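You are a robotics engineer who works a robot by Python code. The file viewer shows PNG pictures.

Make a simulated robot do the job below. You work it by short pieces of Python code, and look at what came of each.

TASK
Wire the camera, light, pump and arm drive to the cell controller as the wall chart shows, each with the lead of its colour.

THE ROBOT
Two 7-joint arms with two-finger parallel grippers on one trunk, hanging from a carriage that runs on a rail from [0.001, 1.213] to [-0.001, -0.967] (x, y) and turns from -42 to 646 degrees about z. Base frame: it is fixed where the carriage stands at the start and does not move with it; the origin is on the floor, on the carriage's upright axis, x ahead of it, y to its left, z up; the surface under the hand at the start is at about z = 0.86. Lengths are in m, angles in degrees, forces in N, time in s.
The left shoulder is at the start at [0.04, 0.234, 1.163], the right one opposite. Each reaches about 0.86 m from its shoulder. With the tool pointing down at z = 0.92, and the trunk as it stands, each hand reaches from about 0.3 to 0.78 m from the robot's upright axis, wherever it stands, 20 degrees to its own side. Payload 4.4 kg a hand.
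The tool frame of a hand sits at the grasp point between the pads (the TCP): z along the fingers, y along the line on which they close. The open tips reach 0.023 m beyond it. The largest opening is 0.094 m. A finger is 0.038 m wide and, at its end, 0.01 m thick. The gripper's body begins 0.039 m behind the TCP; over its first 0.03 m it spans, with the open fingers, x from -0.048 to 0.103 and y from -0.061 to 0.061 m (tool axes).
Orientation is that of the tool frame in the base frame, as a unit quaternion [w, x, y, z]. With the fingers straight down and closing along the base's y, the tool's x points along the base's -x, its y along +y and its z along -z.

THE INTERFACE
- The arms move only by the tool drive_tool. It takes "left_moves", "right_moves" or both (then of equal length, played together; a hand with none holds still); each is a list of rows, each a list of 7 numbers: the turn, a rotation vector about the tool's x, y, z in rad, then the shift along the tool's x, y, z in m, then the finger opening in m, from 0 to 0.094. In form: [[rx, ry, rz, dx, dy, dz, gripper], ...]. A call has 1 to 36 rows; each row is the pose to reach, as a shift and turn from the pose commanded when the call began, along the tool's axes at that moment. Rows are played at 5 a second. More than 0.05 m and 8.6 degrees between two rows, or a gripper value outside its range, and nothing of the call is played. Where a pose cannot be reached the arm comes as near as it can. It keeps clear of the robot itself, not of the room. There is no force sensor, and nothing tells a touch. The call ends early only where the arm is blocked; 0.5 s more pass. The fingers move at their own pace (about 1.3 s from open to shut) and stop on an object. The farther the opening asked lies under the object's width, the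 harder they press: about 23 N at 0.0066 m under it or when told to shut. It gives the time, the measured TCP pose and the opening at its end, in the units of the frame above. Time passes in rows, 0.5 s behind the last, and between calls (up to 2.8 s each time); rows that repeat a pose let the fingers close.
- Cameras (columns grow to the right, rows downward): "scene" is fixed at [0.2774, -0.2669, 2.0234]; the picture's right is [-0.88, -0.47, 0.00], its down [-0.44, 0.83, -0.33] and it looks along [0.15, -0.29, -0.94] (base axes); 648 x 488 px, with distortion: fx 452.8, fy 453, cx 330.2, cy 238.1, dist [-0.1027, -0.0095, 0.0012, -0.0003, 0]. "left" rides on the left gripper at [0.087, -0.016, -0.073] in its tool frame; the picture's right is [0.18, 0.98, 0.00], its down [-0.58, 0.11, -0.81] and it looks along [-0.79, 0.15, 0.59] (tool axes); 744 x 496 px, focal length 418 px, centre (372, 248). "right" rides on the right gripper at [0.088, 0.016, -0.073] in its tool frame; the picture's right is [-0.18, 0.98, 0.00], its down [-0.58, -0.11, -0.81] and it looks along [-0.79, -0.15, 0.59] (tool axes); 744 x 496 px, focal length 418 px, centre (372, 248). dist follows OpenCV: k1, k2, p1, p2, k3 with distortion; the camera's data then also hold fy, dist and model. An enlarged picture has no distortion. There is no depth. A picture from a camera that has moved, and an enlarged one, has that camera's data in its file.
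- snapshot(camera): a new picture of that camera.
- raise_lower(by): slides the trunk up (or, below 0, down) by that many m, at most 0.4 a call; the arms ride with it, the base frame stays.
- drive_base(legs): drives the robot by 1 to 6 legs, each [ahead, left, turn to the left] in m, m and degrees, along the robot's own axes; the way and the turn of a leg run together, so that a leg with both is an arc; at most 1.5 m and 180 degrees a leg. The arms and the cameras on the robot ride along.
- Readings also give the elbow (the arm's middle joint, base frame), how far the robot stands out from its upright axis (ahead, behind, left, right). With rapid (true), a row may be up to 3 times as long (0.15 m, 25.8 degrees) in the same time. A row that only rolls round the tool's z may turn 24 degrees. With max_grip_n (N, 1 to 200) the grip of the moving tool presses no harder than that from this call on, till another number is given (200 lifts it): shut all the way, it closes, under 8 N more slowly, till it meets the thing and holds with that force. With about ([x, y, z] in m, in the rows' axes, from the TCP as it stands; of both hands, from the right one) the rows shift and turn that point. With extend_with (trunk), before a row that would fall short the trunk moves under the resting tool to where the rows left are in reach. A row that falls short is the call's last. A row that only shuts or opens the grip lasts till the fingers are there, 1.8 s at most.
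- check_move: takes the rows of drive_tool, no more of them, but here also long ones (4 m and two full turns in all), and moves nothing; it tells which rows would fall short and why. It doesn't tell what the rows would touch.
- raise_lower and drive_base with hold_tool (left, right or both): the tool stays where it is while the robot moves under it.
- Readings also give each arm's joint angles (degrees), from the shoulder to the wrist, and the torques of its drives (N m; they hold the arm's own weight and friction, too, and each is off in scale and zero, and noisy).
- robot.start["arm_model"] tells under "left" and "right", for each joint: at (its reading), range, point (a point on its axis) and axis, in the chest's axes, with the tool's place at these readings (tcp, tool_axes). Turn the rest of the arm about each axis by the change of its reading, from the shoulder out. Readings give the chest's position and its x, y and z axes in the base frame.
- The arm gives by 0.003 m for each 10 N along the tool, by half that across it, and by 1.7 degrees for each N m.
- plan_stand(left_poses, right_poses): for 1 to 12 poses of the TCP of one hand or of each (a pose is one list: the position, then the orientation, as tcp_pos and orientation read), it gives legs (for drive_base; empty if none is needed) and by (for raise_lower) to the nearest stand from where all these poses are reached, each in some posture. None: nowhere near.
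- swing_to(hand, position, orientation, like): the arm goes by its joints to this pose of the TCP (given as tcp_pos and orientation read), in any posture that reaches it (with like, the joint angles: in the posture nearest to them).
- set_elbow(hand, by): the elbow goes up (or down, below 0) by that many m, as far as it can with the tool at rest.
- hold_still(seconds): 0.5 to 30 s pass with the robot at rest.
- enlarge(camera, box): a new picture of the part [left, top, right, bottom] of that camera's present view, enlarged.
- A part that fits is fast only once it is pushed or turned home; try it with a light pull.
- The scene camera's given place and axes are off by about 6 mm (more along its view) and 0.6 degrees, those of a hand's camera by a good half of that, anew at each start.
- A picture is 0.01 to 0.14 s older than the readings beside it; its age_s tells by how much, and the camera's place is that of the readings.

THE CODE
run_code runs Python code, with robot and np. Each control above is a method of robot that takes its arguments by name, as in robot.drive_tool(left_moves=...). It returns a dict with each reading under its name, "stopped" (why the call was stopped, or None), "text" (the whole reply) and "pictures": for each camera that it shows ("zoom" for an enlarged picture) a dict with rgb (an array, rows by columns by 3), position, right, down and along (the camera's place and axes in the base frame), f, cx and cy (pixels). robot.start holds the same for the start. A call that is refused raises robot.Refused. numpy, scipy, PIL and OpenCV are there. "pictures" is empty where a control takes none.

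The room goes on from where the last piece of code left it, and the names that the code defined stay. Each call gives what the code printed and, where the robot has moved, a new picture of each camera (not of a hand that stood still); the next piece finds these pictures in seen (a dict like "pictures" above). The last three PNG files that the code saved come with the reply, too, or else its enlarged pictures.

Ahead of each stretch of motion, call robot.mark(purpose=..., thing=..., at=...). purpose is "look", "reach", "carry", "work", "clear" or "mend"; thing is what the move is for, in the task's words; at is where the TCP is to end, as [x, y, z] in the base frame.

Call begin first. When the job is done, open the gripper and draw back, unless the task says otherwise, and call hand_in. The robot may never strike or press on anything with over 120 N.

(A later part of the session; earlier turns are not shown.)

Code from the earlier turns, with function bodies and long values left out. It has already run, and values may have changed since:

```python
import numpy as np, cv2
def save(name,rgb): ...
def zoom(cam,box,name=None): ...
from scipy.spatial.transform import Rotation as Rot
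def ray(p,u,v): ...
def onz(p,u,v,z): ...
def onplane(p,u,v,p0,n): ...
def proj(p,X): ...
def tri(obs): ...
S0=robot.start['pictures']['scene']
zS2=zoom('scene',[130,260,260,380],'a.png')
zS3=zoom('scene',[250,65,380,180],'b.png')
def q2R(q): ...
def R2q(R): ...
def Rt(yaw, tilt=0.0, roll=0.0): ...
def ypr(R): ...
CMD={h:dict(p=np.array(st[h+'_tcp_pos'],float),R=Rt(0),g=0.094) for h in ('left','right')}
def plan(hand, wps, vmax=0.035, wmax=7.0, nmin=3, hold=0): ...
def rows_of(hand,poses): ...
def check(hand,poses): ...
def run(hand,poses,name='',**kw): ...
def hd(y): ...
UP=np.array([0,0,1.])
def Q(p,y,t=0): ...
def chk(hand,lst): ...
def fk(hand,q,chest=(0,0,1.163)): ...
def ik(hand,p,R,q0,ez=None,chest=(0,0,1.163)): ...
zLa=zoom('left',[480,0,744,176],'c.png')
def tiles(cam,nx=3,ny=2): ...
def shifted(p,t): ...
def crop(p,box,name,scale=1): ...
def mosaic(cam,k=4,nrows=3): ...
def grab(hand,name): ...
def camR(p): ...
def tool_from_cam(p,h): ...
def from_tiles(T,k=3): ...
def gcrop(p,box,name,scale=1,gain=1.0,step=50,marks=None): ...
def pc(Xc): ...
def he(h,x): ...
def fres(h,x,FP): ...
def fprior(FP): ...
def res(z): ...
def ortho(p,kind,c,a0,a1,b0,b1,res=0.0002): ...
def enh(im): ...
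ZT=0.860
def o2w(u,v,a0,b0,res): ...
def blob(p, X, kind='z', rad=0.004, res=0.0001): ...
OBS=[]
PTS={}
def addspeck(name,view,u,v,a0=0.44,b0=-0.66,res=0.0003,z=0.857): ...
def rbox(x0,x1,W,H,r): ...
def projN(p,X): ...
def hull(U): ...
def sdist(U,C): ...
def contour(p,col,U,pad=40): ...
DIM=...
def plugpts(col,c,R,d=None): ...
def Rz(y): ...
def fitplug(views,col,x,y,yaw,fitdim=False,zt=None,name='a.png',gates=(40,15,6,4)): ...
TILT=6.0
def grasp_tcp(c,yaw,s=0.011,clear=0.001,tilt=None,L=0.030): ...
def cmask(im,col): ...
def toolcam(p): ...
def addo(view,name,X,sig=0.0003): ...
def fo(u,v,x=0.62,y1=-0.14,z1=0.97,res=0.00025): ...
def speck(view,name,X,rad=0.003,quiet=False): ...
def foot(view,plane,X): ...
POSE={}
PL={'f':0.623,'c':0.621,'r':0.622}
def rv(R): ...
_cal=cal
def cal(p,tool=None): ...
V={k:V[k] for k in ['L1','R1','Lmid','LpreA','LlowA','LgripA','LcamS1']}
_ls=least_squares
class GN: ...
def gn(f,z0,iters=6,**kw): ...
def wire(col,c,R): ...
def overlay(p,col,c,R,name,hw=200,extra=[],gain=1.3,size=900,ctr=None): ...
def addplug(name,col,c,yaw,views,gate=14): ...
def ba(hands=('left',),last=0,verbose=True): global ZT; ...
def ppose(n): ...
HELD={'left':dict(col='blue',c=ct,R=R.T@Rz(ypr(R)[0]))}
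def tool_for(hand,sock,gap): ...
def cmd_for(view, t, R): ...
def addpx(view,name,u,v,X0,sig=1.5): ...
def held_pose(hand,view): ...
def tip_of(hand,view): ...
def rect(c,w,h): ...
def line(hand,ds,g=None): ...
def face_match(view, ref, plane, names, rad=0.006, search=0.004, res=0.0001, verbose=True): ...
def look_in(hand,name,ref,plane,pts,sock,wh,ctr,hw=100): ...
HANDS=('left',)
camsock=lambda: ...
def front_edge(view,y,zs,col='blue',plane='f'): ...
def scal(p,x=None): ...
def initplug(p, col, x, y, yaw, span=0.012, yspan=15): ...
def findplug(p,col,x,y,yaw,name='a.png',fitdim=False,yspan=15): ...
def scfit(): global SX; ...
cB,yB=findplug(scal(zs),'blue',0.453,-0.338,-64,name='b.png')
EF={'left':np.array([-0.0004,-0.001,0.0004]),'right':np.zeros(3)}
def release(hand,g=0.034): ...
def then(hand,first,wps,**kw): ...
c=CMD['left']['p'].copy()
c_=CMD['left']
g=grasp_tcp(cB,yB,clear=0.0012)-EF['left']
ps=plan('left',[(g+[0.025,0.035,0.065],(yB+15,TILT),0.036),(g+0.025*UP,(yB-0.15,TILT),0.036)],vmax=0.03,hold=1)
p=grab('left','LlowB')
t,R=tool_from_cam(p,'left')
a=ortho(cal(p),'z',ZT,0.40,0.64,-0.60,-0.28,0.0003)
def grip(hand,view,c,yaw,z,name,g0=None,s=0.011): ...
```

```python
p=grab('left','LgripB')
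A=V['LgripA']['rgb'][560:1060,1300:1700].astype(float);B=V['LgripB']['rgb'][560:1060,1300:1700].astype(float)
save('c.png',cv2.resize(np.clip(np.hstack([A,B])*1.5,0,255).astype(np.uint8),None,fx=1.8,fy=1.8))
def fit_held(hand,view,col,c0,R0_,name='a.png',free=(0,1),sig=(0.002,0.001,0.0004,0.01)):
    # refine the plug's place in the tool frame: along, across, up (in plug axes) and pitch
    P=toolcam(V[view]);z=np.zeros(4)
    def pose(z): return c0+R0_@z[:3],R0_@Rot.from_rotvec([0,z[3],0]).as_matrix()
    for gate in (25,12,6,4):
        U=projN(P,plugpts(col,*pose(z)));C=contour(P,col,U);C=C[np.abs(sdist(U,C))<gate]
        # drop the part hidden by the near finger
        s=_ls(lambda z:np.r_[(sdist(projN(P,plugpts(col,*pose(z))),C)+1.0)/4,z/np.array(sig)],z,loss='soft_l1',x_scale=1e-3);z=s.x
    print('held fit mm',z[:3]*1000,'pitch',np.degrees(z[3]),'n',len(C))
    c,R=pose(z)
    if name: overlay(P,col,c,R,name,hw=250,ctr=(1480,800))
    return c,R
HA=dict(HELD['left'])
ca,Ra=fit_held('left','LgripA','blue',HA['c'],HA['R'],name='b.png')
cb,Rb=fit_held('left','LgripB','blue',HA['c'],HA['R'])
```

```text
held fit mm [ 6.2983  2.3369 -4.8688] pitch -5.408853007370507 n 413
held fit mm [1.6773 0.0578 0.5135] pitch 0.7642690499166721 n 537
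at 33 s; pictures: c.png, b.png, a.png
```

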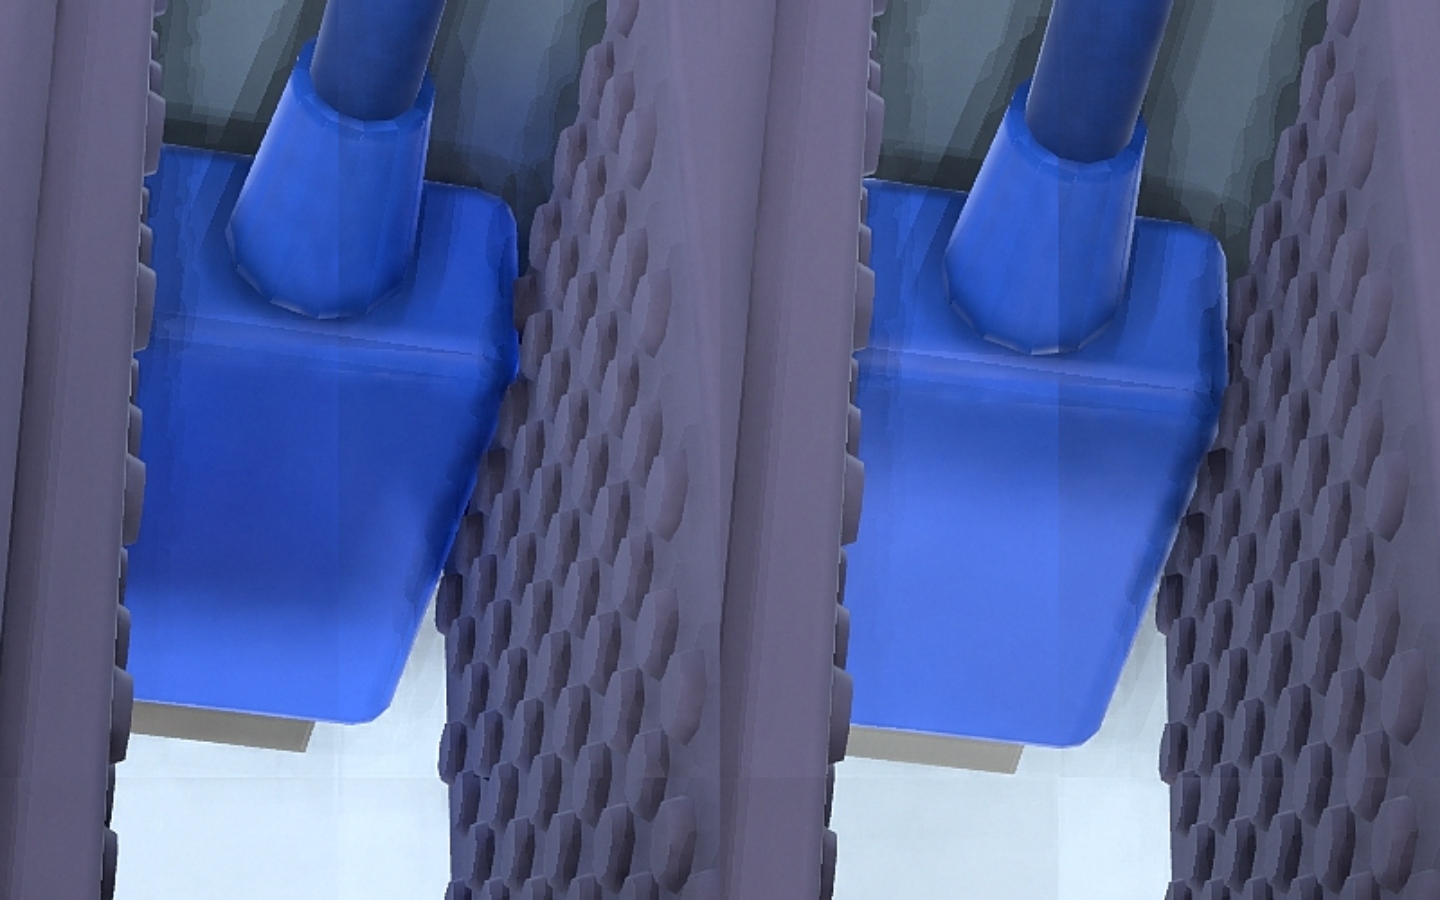

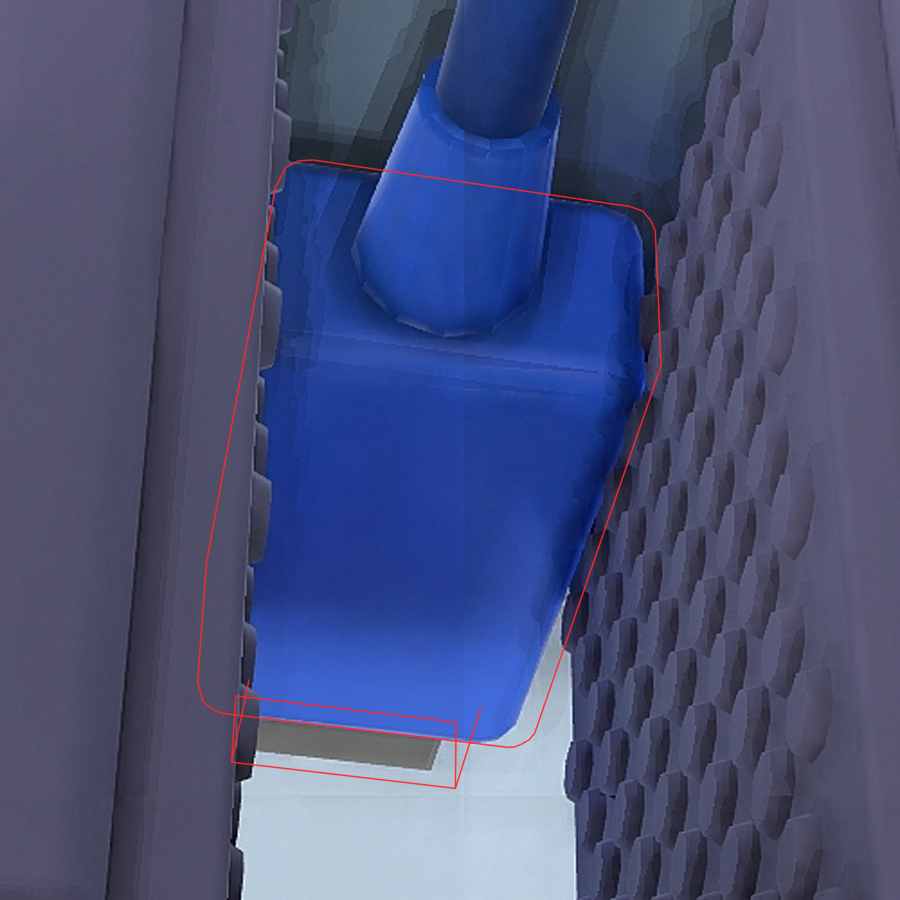

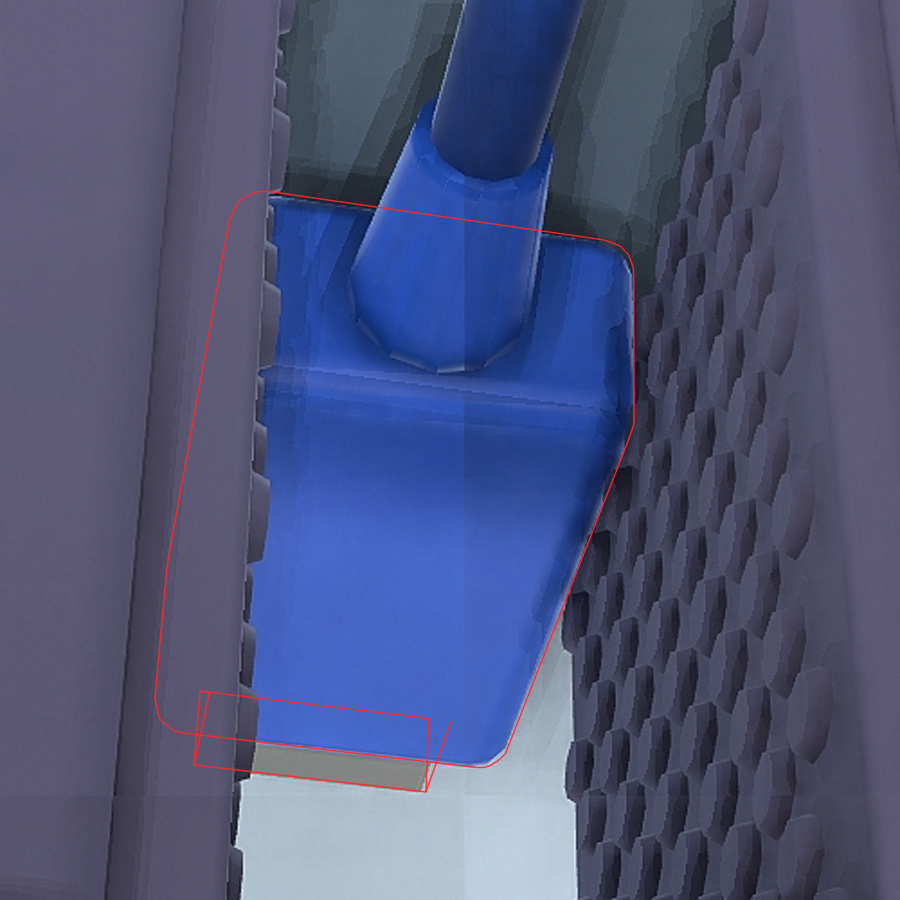

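```python
HELD['left']=dict(col='blue',c=HA['c']+HA['R'][:,0]*0.0022,R=HA['R'])
sock=PTS['c_USB2'].copy();sock[2]=0.9063;print(sock)
t,R=tool_for('left',sock,0.007);pc_=t-EF['left'];print(pc_,ypr(R))
robot.mark(purpose='carry',thing='blue lead to USB 2',at=[float(x) for x in pc_+[0.016,0,0]])
c=CMD['left']['p']
ps=plan('left',[(c+[0.004,-0.010,0.036],(-59,TILT),0.0),([0.53,-0.495,0.936],(-4,TILT),0.0),(pc_,(-0.05,6.08,-0.1),0.0)],vmax=0.025,hold=1)
print(len(ps),check('left',ps))
r=run('left',ps,'usbS')
```

```text
[ 0.6209 -0.5109  0.9063]
[ 0.5713 -0.5096  0.9264] [-0.      5.9429 -0.1822]
18 every row is in reach
usbS t 36.8 stopped None n 18 tcp [ 0.57   -0.5103  0.9257] err mm [-1.2888 -0.742  -0.7449] ypr [0.2411 6.1886 0.2164] open 0.017
   joints [79.7, 20.8, -87.2, 87.4, 74.7, -86.4, 66.8] tq [30.87, 0.26, 13.42, 1.24, -0.32, 0.04, 0.04] elbow [0.3926, -0.2264, 1.0984] chest [-0.0008, -0.5647, 1.1637]
at 37 s; pictures: scene, left
```

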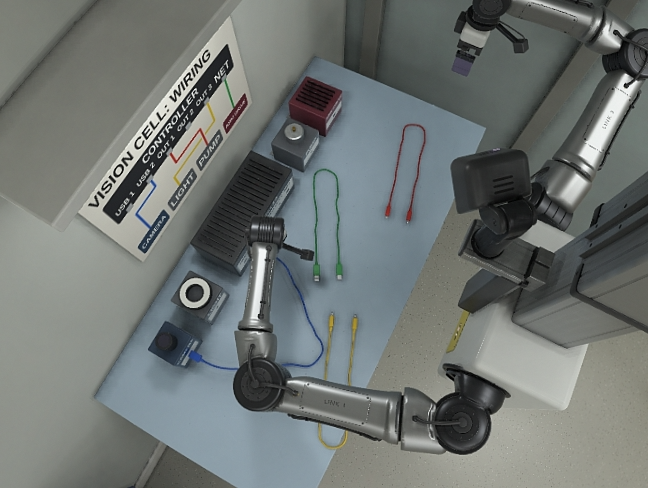

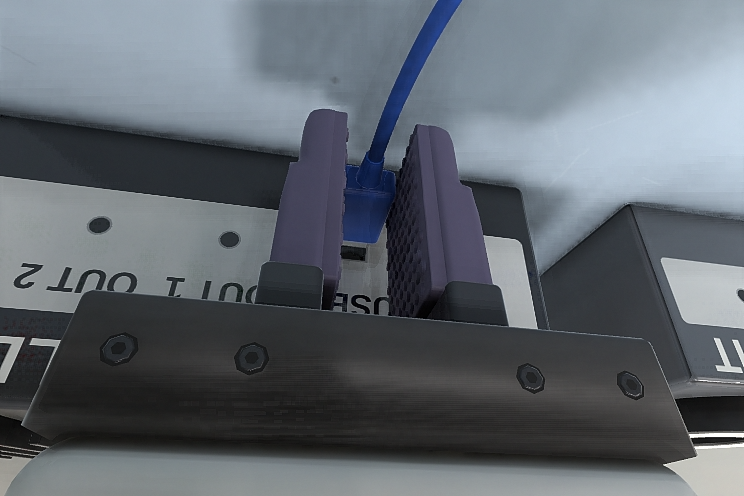

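```python
p=grab('left','LusbS')
gcrop(p,[1250,800,1650,1300],'a.png',scale=2,gain=1.3)
a=ortho(cal(p),'x',PL['c'],-0.68,-0.42,0.85,0.97,0.00025)[::-1,::-1]
b=ortho(cal(V['Lmid']),'x',PL['c'],-0.68,-0.42,0.85,0.97,0.00025)[::-1,::-1]
save('b.png',np.clip(np.vstack([a,b]).astype(float)*1.2,0,255))
```

```text
at 37 s; pictures: a.png, b.png
```

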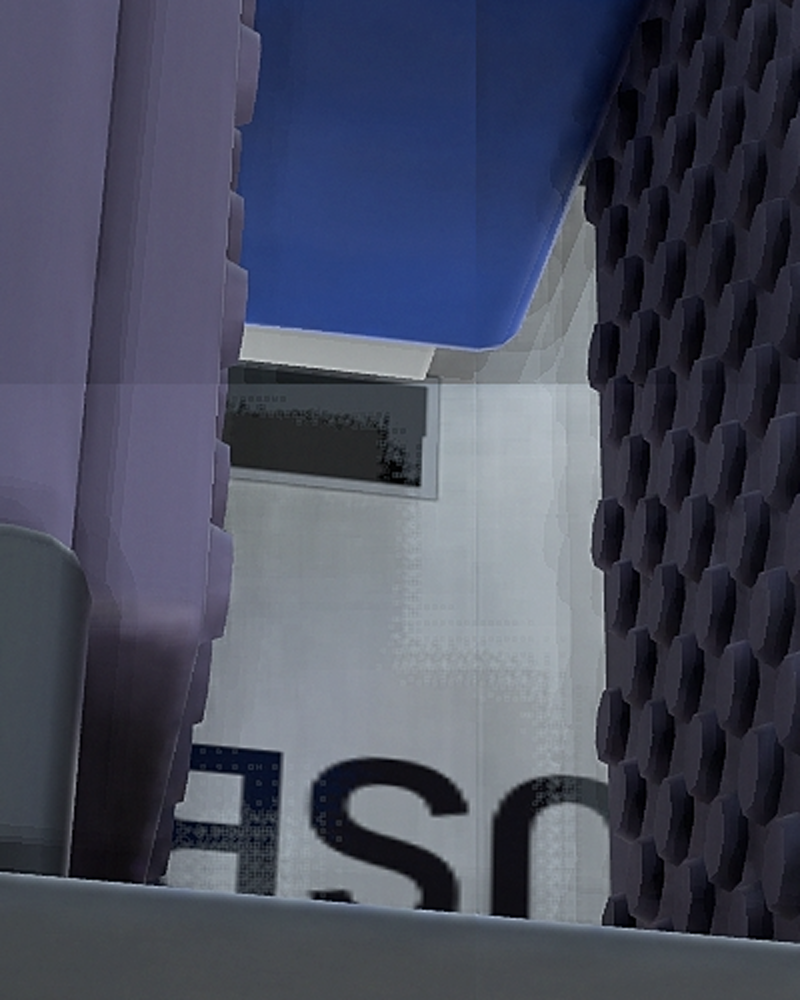

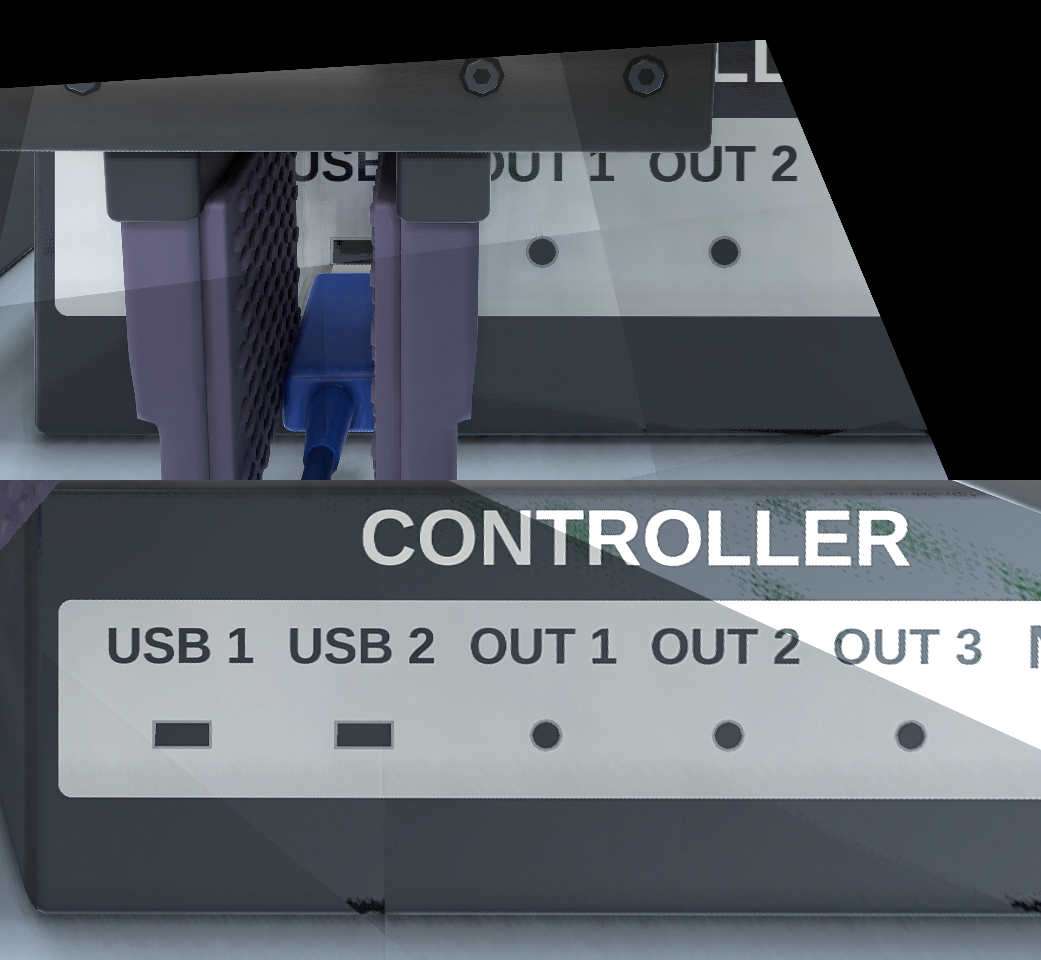

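```python
fc=lambda u,v:fo(u,v,x=PL['c'],y1=-0.42)
for n,uv in dict(BL=(58,317),o2=(667,166),d2=(788,166),U2T=(334.5,240.5)).items(): addo('Lmid','c_'+n,fc(*uv),0.0002)
face_match('LusbS','Lmid','c',['c_BL','c_o2','c_d2','c_OUT1','c_OUT2'],rad=0.005)
face_match('LusbS','Lmid','c',['c_U2T'],rad=0.002,search=0.002)
face_match('LusbS','LpreA','f',['f_lTR','f_lBR'],rad=0.003)
face_match('LlowB','LpreA','f',['f_lBR'],rad=0.003)
speck('LusbS','s4',PTS['s4'])
for uv in [(80,434),(600,435),(880,436)]: foot('LusbS','c',fc(*uv))
ba(last=3)
usb2=lambda:PTS['c_U2T']-[0,0.00735,0.0035]
print(usb2(),PTS['c_USB2'],PTS['c_OUT1'],camsock(),PTS['f_light'])
print('diff mm',(usb2()-tip_of('left','LusbS'))*1000)
overlay(cal(V['LusbS']),'blue',*held_pose('left','LusbS'),'a.png',hw=120,extra=[rect(usb2(),0.0147,0.007)],ctr=(1450,980),size=900)
```

```text
c_BL 0.96 [0.  0.9 0.4]
c_o2 0.83 [0.  0.5 0.6]
c_d2 0.94 [0.  0.6 0.7]
c_OUT1 0.98 [0.  1.  0.9]
c_OUT2 0.98 [0.  0.9 0.9]
c_U2T 0.88 [0.  1.  0.8]
f_lTR 0.99 [0.  1.9 0.3]
f_lBR 1.0 [0.  1.9 0.3]
f_lBR 0.11 [ 0.  -0.9  2.8]
LusbS s4 [ 0.5782 -0.5231  0.8611] 0.151 4.0 False True
left HE mm [-0.6421  0.774   1.5287] deg [0.1864 0.0687 0.03  ] sd [0.2711 0.1526 0.3827 0.0529 0.0748 0.05  ]
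zt 0.86093 0.00046 {'c': 0.62049, 'f': 0.62047, 'r': 0.622} {'blue': array([29.7189, 17.7044, 10.8264])}
  LlowB [ 0.4454 -0.3173  0.9118] [-64.5919   6.0141   0.0696] e mm [-0.5947 -0.4984  0.0308]
  LgripB [ 0.4448 -0.3168  0.8857] [-63.6775   5.9737   0.1052] e mm [-0.4156 -0.4677  0.0218]
  LusbS [ 0.5718 -0.5104  0.9264] [0.1289 6.2258 0.1629] e mm [ 0.4982 -0.8424 -0.0063]
rms 0.49 0.51 [('Lmid', 's4', array([-2.6,  1.2]))]
[ 0.6205 -0.5106  0.907 ] [ 0.6205 -0.5108  0.9065] [ 0.6205 -0.5555  0.907 ] [ 0.6205 -0.1974  0.907 ] [ 0.6204 -0.3278  0.9068]
diff mm [ 5.5353 -0.1033  0.8731]
at 37 s; pictures: a.png
```

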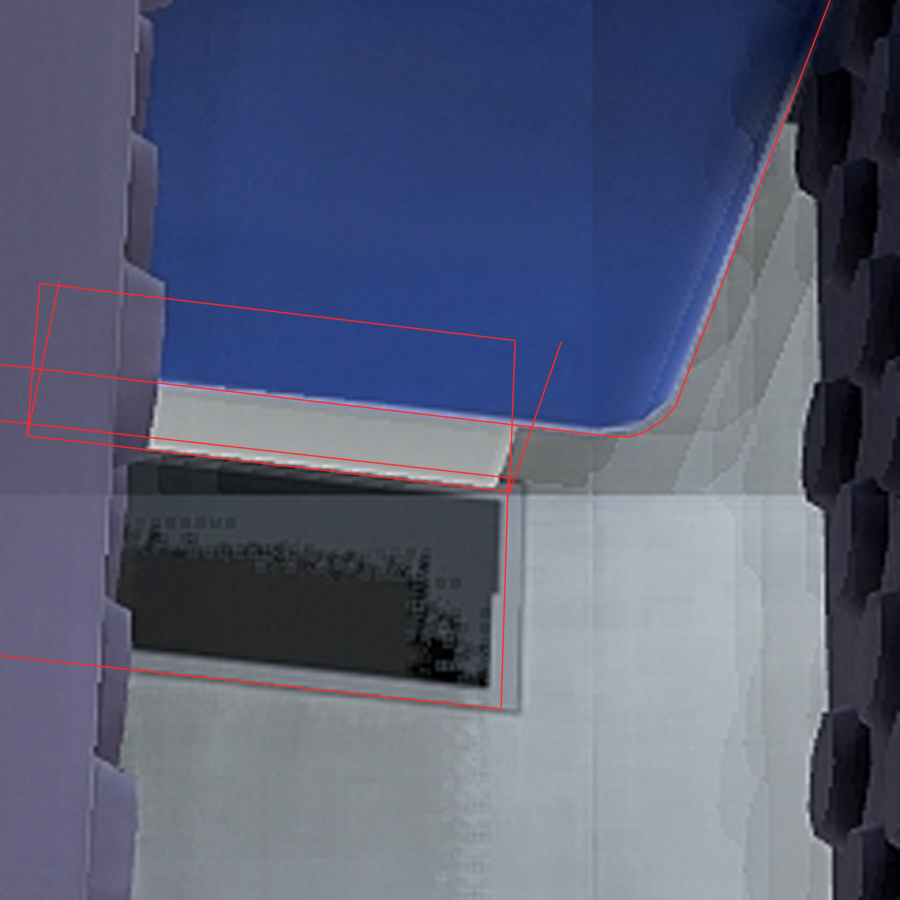

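```python
robot.mark(purpose='work',thing='blue plug into USB 2',at=[0.586,-0.510,0.927])
ps=line('left',[(1,0.5,0.6),(3,0.6,0.7),(5.5,0.6,0.6),(8.5,0.5,0.4),(11.5,0.4,0.2),(13,0.4,0.1)])
r=run('left',ps,'usbI1')
```

```text
usbI1 t 38.1 stopped None n 6 tcp [ 0.5793 -0.5104  0.9279] err mm [-4.9888 -1.242   1.3551] ypr [0.1204 5.9595 0.1084] open 0.017
   joints [79.9, 20.0, -86.8, 84.7, 75.2, -86.4, 64.8] tq [33.77, 0.72, 13.28, -1.18, -1.29, 0.53, -0.05] elbow [0.3961, -0.2258, 1.1015] chest [-0.0006, -0.5644, 1.1628]
at 38 s; pictures: scene, left
```

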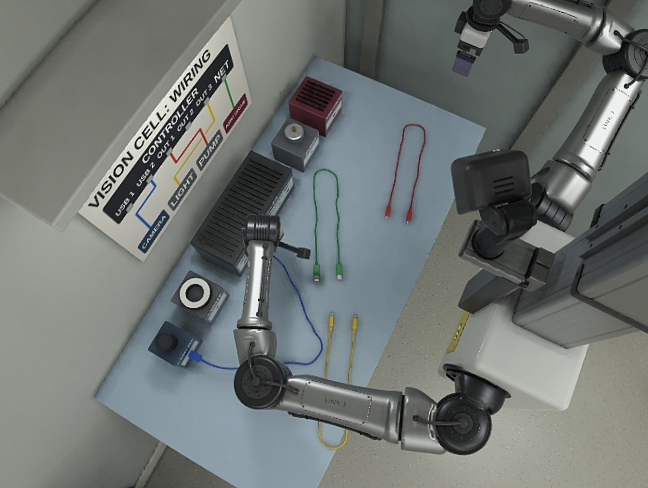

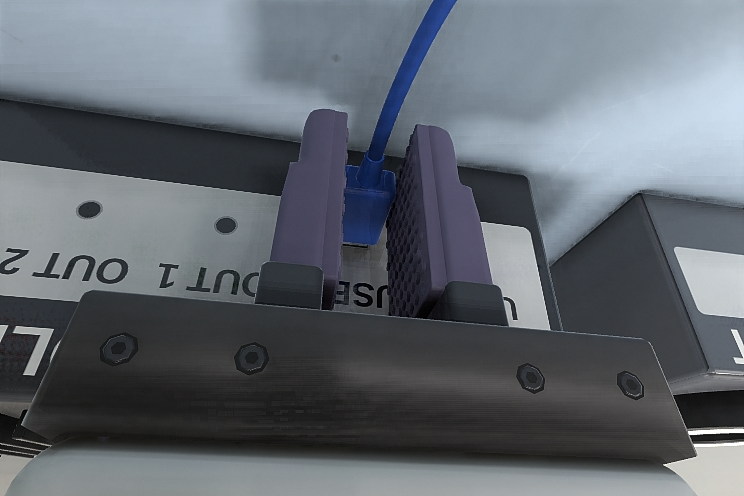

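```python
addpx('LusbS','c_U2T',1468.0,1049.5,PTS['c_U2T']);OBS[:]=[o for o in OBS if not(o[0]=='Lmid' and o[1]=='c_U2T')]
CP=['c_BL','c_o2','c_OUT1','c_OUT2']
def look_in(hand,name,ref,plane,pts,sock,wh,ctr,hw=100,rad=0.005):
    p=grab(hand,name);p['touch']=True
    face_match(name,ref,plane,pts,rad=rad)
    ba(hands=HANDS,last=1)
    s=sock() if callable(sock) else sock
    print('tip',tip_of(hand,name),'sock-tip mm',(s-tip_of(hand,name))*1000,'front edge',front_edge(name,s[1]+(0.002 if hand=='left' else -0.002),s[2],HELD[hand]['col'],plane))
    a=overlay(cal(p),HELD[hand]['col'],*held_pose(hand,name),None,hw=hw,extra=[rect(s,*wh)],ctr=ctr,size=700)
    b=gcrop(p,[ctr[0]-hw,ctr[1]-hw,ctr[0]+hw,ctr[1]+hw],None,scale=700/(2*hw),gain=1.5)
    save('a.png',np.hstack([a,b]))
look_in('left','LusbI1','LusbS','c',CP,usb2,(0.0147,0.007),(1450,970))
```

```text
c_BL 0.94 [ 0.  -0.9  0.1]
c_o2 0.84 [ 0.  -0.5 -0.2]
c_OUT1 0.99 [ 0.  -0.5 -0.1]
c_OUT2 1.0 [ 0.  -0.4 -0.2]
left HE mm [-0.6371  0.7794  1.5536] deg [0.1887 0.0587 0.0309] sd [0.27   0.1505 0.3814 0.0522 0.0739 0.0492]
zt 0.86084 0.00044 {'c': 0.62061, 'f': 0.62056, 'r': 0.622} {'blue': array([29.7388, 17.7153, 10.8352])}
  LusbI1 [ 0.5804 -0.51    0.9274] [0.1023 5.9409 0.1932] e mm [-3.8452 -0.8579  0.9016]
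rms 0.47 0.51 []
tip [ 0.6235 -0.5102  0.9069] sock-tip mm [-2.8843 -0.1381  0.0514] front edge 1.2200000000000002
at 38 s; pictures: a.png
```

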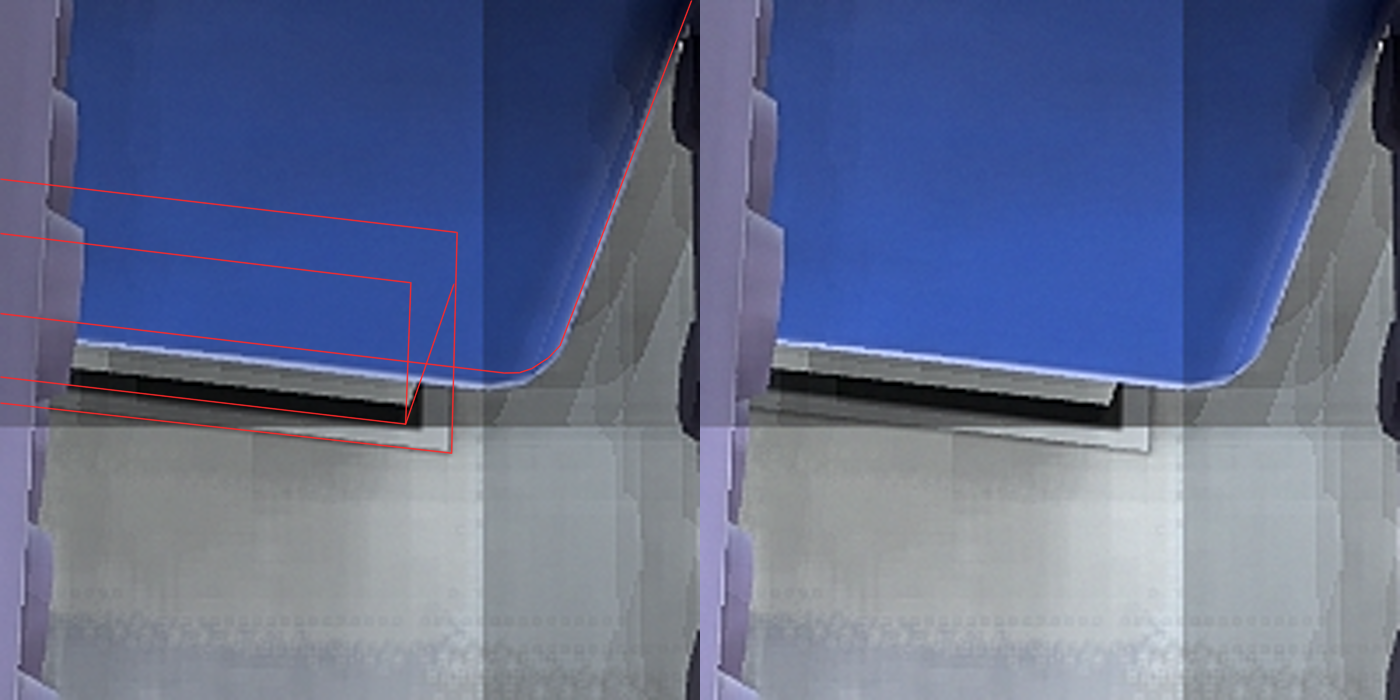

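```python
ps=line('left',[(2.5,0,0),(5,0,-0.1),(7.5,0,-0.3),(9.5,0,-0.4)])
r=run('left',ps,'usbI2')
```

```text
usbI2 t 39.3 stopped None n 4 tcp [ 0.5836 -0.5111  0.9277] err mm [-10.1888  -1.942    1.5551] ypr [0.0108 5.3872 0.2289] open 0.017
   joints [80.0, 19.2, -86.6, 82.4, 75.6, -86.6, 63.2] tq [33.46, 2.05, 13.2, -4.78, -2.71, 1.71, -0.1] elbow [0.3991, -0.2339, 1.1019] chest [-0.0037, -0.5645, 1.1624]
at 39 s; pictures: scene, left
```

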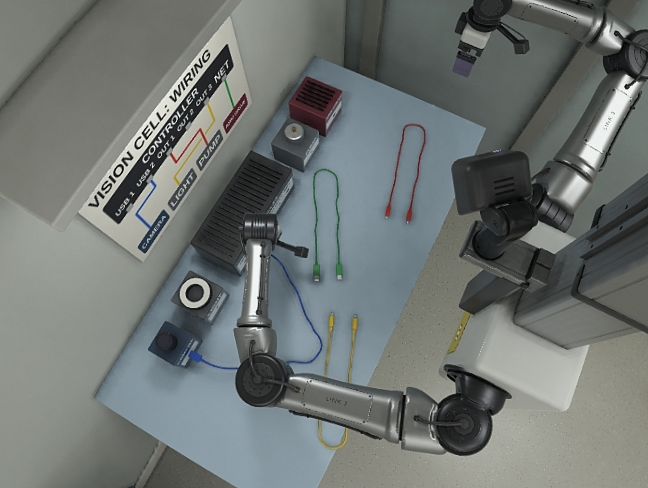

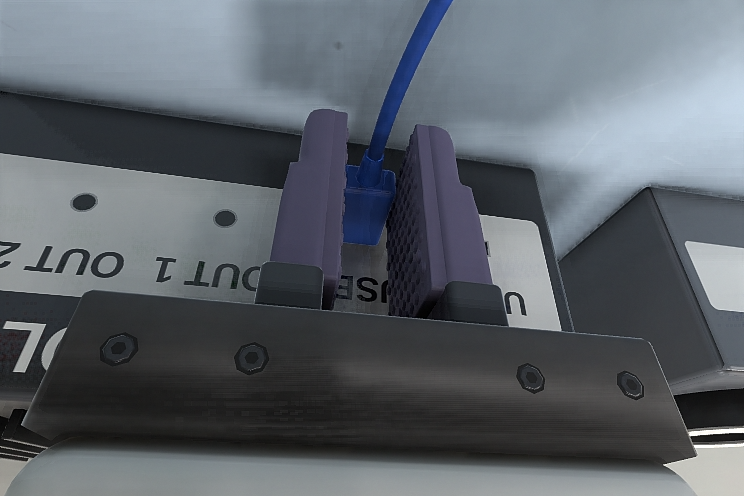

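```python
look_in('left','LusbI2','LusbI1','c',CP,usb2,(0.0147,0.007),(1450,970))
```

```text
c_BL 0.96 [ 0.  -1.2  0.3]
c_o2 0.98 [ 0.  -0.1  0. ]
c_OUT1 1.0 [ 0.  -0.3  0.1]
c_OUT2 0.99 [0.  0.  0.1]
left HE mm [-0.6362  0.7794  1.5622] deg [0.1885 0.0554 0.031 ] sd [0.2693 0.1493 0.3807 0.0519 0.0733 0.0487]
zt 0.86078 0.00044 {'c': 0.62066, 'f': 0.62062, 'r': 0.622} {'blue': array([29.751 , 17.7227, 10.8413])}
  LusbI2 [ 0.5859 -0.5105  0.9274] [-0.0327  5.3927  0.2696] e mm [-7.9026 -1.3259  1.2311]
rms 0.46 0.51 []
tip [ 0.6287 -0.5107  0.9064] sock-tip mm [-8.0813  0.2777  0.4771] front edge 4.32
at 39 s; pictures: a.png
```

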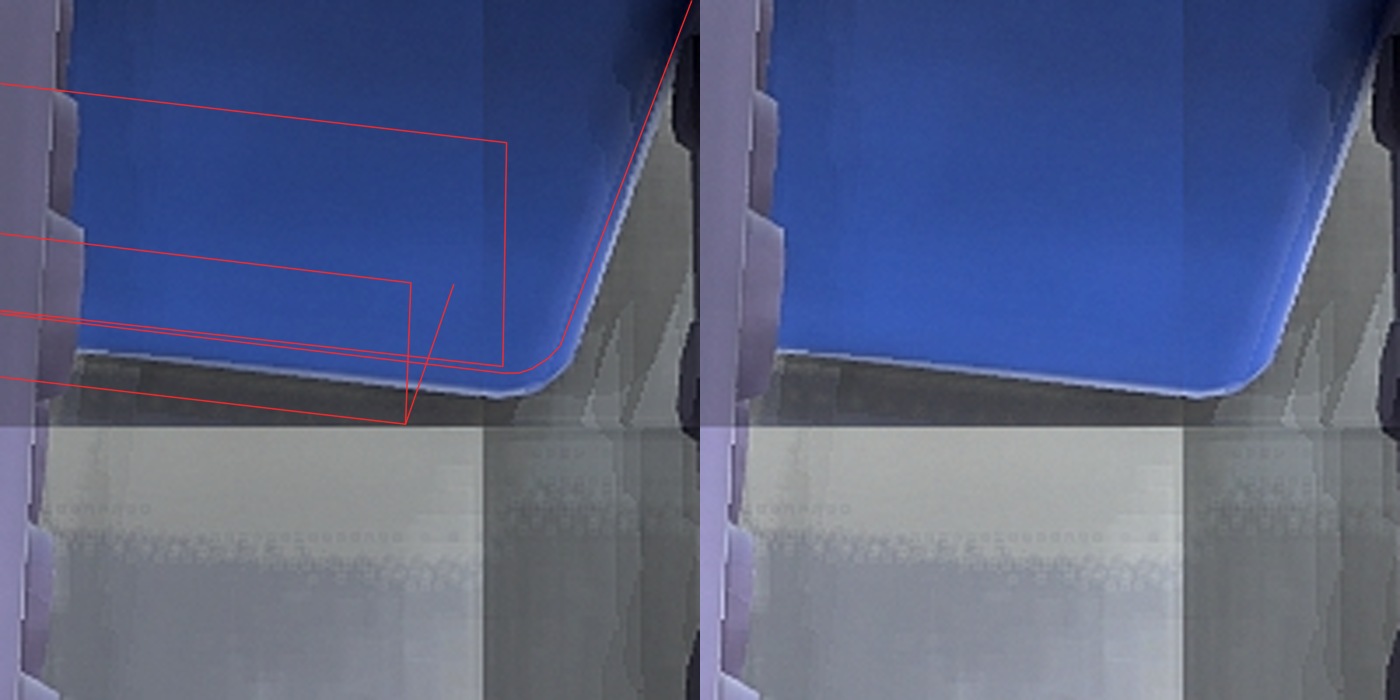

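```python
ps=line('left',[(-3.5,-0.2,0.3),(-7.5,-0.4,0.6),(-10.3,-0.4,0.7)])
r=run('left',ps,'usbP')
```

```text
usbP t 40.2 stopped None n 3 tcp [ 0.5832 -0.5109  0.9272] err mm [-0.2888 -1.342   0.3551] ypr [-0.1144  6.0737  0.0061] open 0.017
   joints [79.6, 19.9, -86.6, 84.1, 74.9, -86.2, 64.1] tq [32.23, 0.63, 13.24, 2.05, -0.02, -0.32, -0.05] elbow [0.3952, -0.2324, 1.1011] chest [0.0001, -0.5636, 1.1629]
at 40 s; pictures: scene
```

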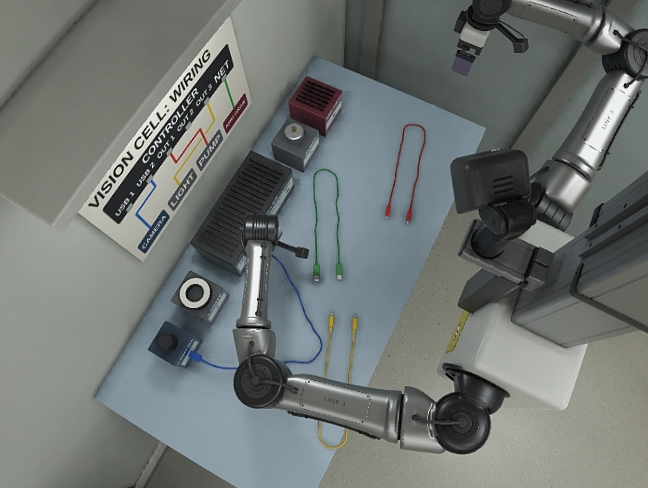

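```python
look_in('left','LusbP','LusbI2','c',CP,usb2,(0.0147,0.007),(1450,970))
zs=zoom('scene',[295,250,375,340],'b.png')
P=scal(zs)
for col,uv,yw in [('green',(316,270),119),('green',(339,269),119),('yellow',(331,323),-67),('yellow',(355,325),-67)]:
    c0=onz(scal(S0),*uv,0.867);findplug(P,col,c0[0],c0[1],yw,name=None,fitdim=True)
```

```text
c_BL 0.94 [ 0.  -0.2  0.1]
c_o2 0.98 [0.  0.4 0. ]
c_OUT1 0.99 [0.  0.2 0.1]
c_OUT2 0.99 [0.  0.5 0.1]
left HE mm [-0.6422  0.7868  1.5693] deg [0.1904 0.0555 0.034 ] sd [0.2686 0.1485 0.3802 0.0516 0.0729 0.0483]
zt 0.86076 0.00043 {'c': 0.62063, 'f': 0.62061, 'r': 0.622} {'blue': array([29.7521, 17.7235, 10.8422])}
  LusbP [ 0.5854 -0.5104  0.9269] [-0.095   6.157  -0.0161] e mm [ 1.9283 -0.7996  0.0613]
rms 0.45 0.51 []
tip [ 0.6285 -0.5107  0.9065] sock-tip mm [-7.9132  0.2781  0.3575] front edge 4.18
green centre [ 0.4517 -0.5409] yaw 118.76 dims [36.1443 16.3103 14.0813] rms 1.69 n 190
green centre [ 0.3987 -0.5698] yaw 119.16 dims [35.3692 16.3296 14.045 ] rms 1.68 n 188
yellow centre [ 0.3499 -0.4291] yaw -66.8 dims [40.3291 11.7886 12.2731] rms 2.08 n 192
yellow centre [ 0.294  -0.4512] yaw -68.44 dims [39.8856 11.7242 12.3795] rms 2.18 n 191
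at 40 s; pictures: a.png, b.png
```

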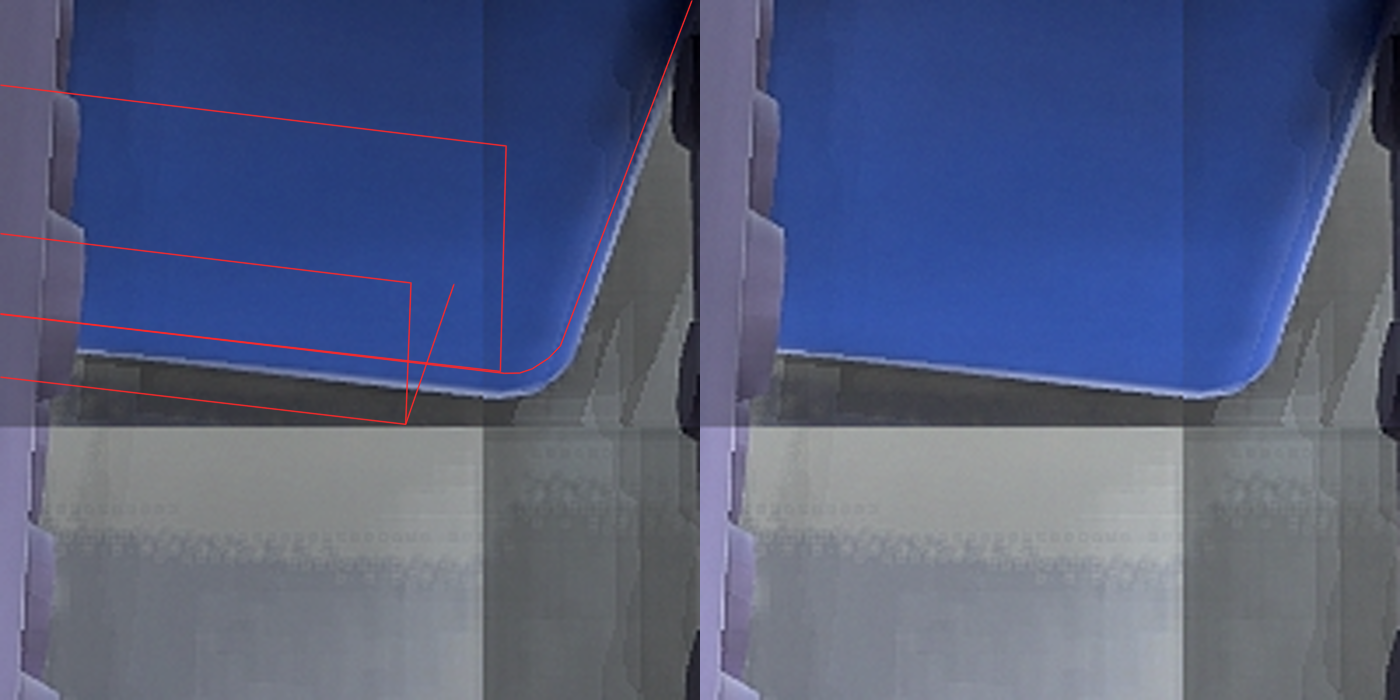

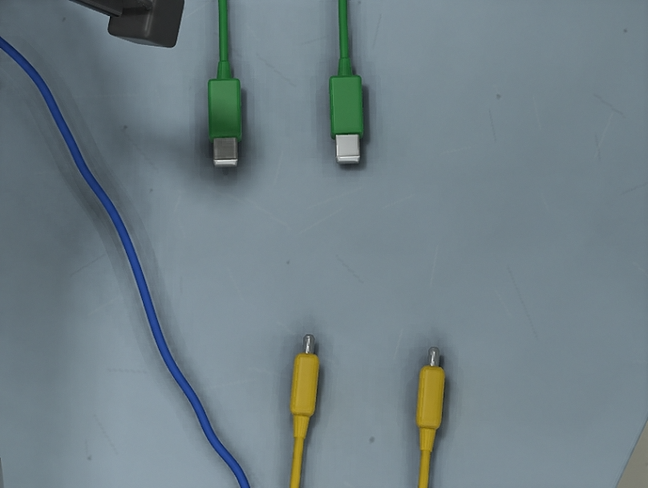

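```python
def fitplug(views,col,x,y,yaw,fitdim=False,zt=None,name='a.png',gates=(12,8,5,4),ret=False):
    zt=ZT if zt is None else zt
    d0=np.array(DIM[col]);z=np.r_[x,y,yaw/1000,d0[:3]]
    def model(z):
        d=np.r_[z[3:6],d0[3]] if fitdim else d0
        return plugpts(col,np.array([z[0],z[1],zt+d[2]/2]),Rz(z[2]*1000),d)
    for gate in gates:
        Cs=[]
        for p in views:
            U=projN(p,model(z));k=np.ptp(U,axis=0).max()/300;C=contour(p,col,U,pad=int(50*k)+5);C=C[np.abs(sdist(U,C))<max(gate*k,2.5)]
            # leave out the strain relief
            ax=np.array([z[0],z[1],zt+d0[2]/2]);Uc=projN(p,rbox(-0.035,-0.012,0.0095,0.0095,0.004)@Rz(z[2]*1000).T+ax)
            Cs.append(C[sdist(Uc,C)>1])
        f=lambda z:np.r_[np.concatenate([sdist(projN(p,model(z)),C)+0.7 for p,C in zip(views,Cs)]),(z[3:6]-d0[:3])/0.0005]
        s=_ls(f,z,loss='soft_l1',f_scale=1.0,x_scale=1e-3);z=s.x
    ims=[]
    for p in views:
        U=projN(p,model(z));c=U.mean(0).astype(int);hw=int(max(np.ptp(U,axis=0).max()*0.95,50))
        box=[max(c[0]-hw,0),max(c[1]-hw,0),c[0]+hw,c[1]+hw]
        im=gcrop(p,box,None,scale=500/(2*hw),marks=[hull(U)[1]]);o=np.zeros((502,502,3),np.uint8);o[:im.shape[0],:im.shape[1]]=im;ims.append(o)
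    fitplug.im=np.hstack(ims)
    if name: save(name,fitplug.im)
    print(col,'centre',z[:2],'yaw',round(z[2]*1000,2),'dims',z[3:6]*1000,'rms',np.sqrt(np.mean(s.fun**2)).round(2),'n',len(s.fun))
    return np.array([z[0],z[1],zt+z[5]/2]),z[2]*1000
ims=[];FP={}
for n,col,uv,yw in [('GA','green',(316,270),119),('GB','green',(339,269),119),('YA','yellow',(331,323),-67),('YB','yellow',(355,325),-67)]:
    c0=onz(scal(S0),*uv,0.867);FP[n]=findplug(P,col,c0[0],c0[1],yw,name=None);ims.append(fitplug.im)
save('a.png',np.vstack([np.hstack(ims[:2]),np.hstack(ims[2:])]))
```

```text
green centre [ 0.4502 -0.5382] yaw 118.42 dims [30. 16. 14.] rms 0.87 n 156
green centre [ 0.3965 -0.5658] yaw 119.58 dims [30. 16. 14.] rms 0.62 n 139
yellow centre [ 0.3521 -0.434 ] yaw -68.16 dims [30. 12. 12.] rms 0.54 n 139
yellow centre [ 0.2959 -0.4559] yaw -68.41 dims [30. 12. 12.] rms 0.46 n 140
at 40 s; pictures: a.png
```

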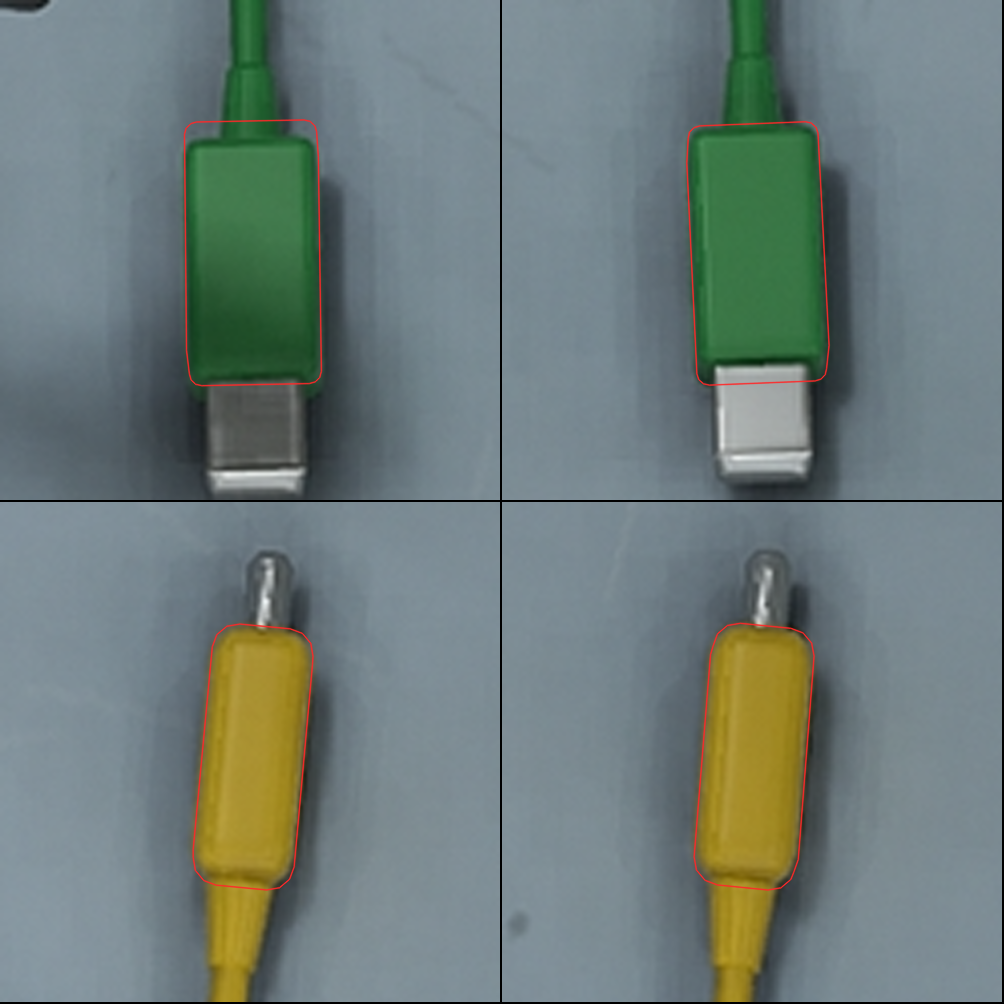

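```python
zl_=dict(zLa);zl_['hand']='left';zl_=_cal(zl_,POSE['L1'])
Xr,e=tri([(zl_,351,251),(scal(zS2),330,130)]);print('ring top',Xr,e,'near edge',onz(scal(zS2),388,157,Xr[2]))
Xp=onplane(scal(zS3),238,286,[0,-0.8232,0],[0,1,0]);print('pump top',Xp)
EF['left']=np.array([-0.0003,-0.0008,0.0001])
c=CMD['left']['p'].copy()
robot.mark(purpose='clear',thing='blue plug in USB 2',at=[float(x) for x in c+[-0.02,0,0.03]])
c_=CMD['left']
first=[(c_['p']+[0.0008,0,0],c_['R'],0.030)]+line('left',[(-1,0,3),(-7,0,14),(-20,1,29)],g=0.030)
r=run('left',first,'relB')
cY,yY=FP['YA']
g=grasp_tcp(cY,yY,clear=0.0012)-EF['left'];print(g)
robot.mark(purpose='reach',thing='yellow lead, first plug',at=[float(x) for x in g])
ps=plan('left',[(g+[0.03,-0.005,0.06],(yY+10,TILT),0.030),(g+0.026*UP,(yY-0.15,TILT),0.030)],vmax=0.03,hold=1)
print(len(ps),check('left',ps))
r=run('left',ps,'lowYA')
```

```text
ring top [ 0.6709 -0.3273  0.9622] [0.0017079687429576204, 0.0017079687429576048] near edge [ 0.632  -0.3297  0.9622]
pump top [ 0.6659 -0.8232  0.988 ]
relB t 42.0 stopped None n 4 tcp [ 0.5632 -0.5106  0.9569] err mm [-0.2888 -2.042   1.0551] ypr [-0.      6.0737  0.    ] open 0.0299
   joints [81.4, 21.8, -85.0, 90.3, 76.3, -89.3, 67.9] tq [31.2, -0.6, 12.36, 1.44, -0.09, -0.11, 0.01] elbow [0.3945, -0.2159, 1.1097] chest [-0.0003, -0.5634, 1.163]
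[ 0.3459 -0.4171  0.8867]
16 every row is in reach
lowYA t 45.4 stopped None n 16 tcp [ 0.3433 -0.418   0.9135] err mm [-2.6194 -0.9078  0.7807] ypr [-68.1938   5.9118   0.2648] open 0.0299
   joints [75.4, 46.9, -92.6, 136.6, 71.1, -82.8, 22.1] tq [20.87, 1.15, 9.88, 1.7, -0.33, -0.03, 0.0] elbow [0.3068, -0.0766, 1.0955] chest [0.0005, -0.5645, 1.1657]
at 45 s; pictures: scene, left
```

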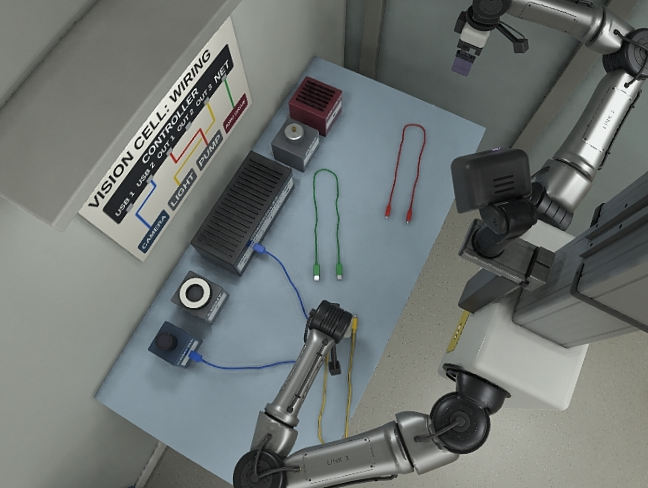

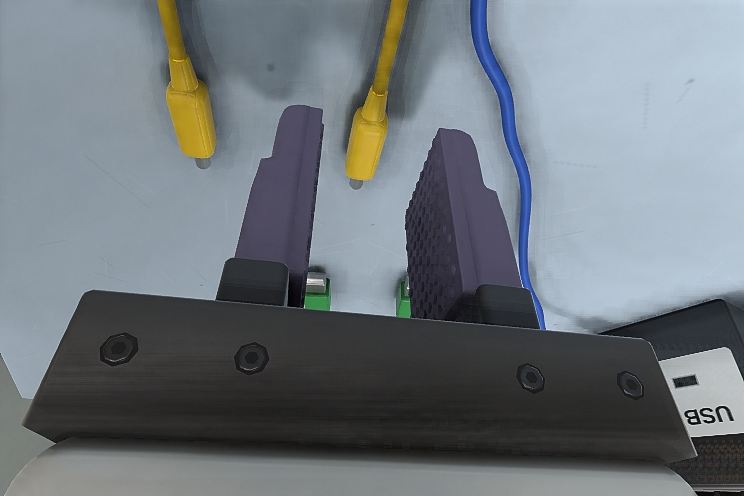

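```python
p=grab('left','LlowYA')
t,R=tool_from_cam(p,'left');print(t,ypr(R),'cmd',p['cmd']['p'])
ba(last=1)
c2,y2=findplug(cal(p),'yellow',cY[0],cY[1],yY,name=None);i1=fitplug.im
c3,y3=findplug(cal(p),'yellow',*FP['YB'][0][:2],FP['YB'][1],name=None);i2=fitplug.im
c4,y4=findplug(cal(V['LpreA']),'yellow',cY[0],cY[1],yY,name=None);i3=fitplug.im
save('a.png',np.hstack([i1,i2,i3]))
zz=zoom('scene',[235,225,315,285],'b.png')
```

```text
[ 0.3453 -0.416   0.9133] [-68.1219   6.0282   0.2464] cmd [ 0.3459 -0.4171  0.9127]
left HE mm [-0.6488  0.7932  1.5764] deg [0.1923 0.0559 0.0364] sd [0.2684 0.1483 0.38   0.0515 0.0729 0.0482]
zt 0.86078 0.00043 {'c': 0.62059, 'f': 0.62058, 'r': 0.622} {'blue': array([29.7487, 17.7211, 10.84  ])}
  LlowYA [ 0.3451 -0.4172  0.9132] [-68.1536   5.9663   0.2226] e mm [-0.8037 -0.1091  0.5148]
rms 0.45 0.52 []
yellow centre [ 0.3514 -0.4319] yaw -65.98 dims [30. 12. 12.] rms 1.59 n 415
yellow centre [ 0.2967 -0.4536] yaw -71.34 dims [30. 12. 12.] rms 2.03 n 416
yellow centre [ 0.3521 -0.4332] yaw -73.97 dims [30. 12. 12.] rms 1.44 n 283
at 45 s; pictures: a.png, b.png
```

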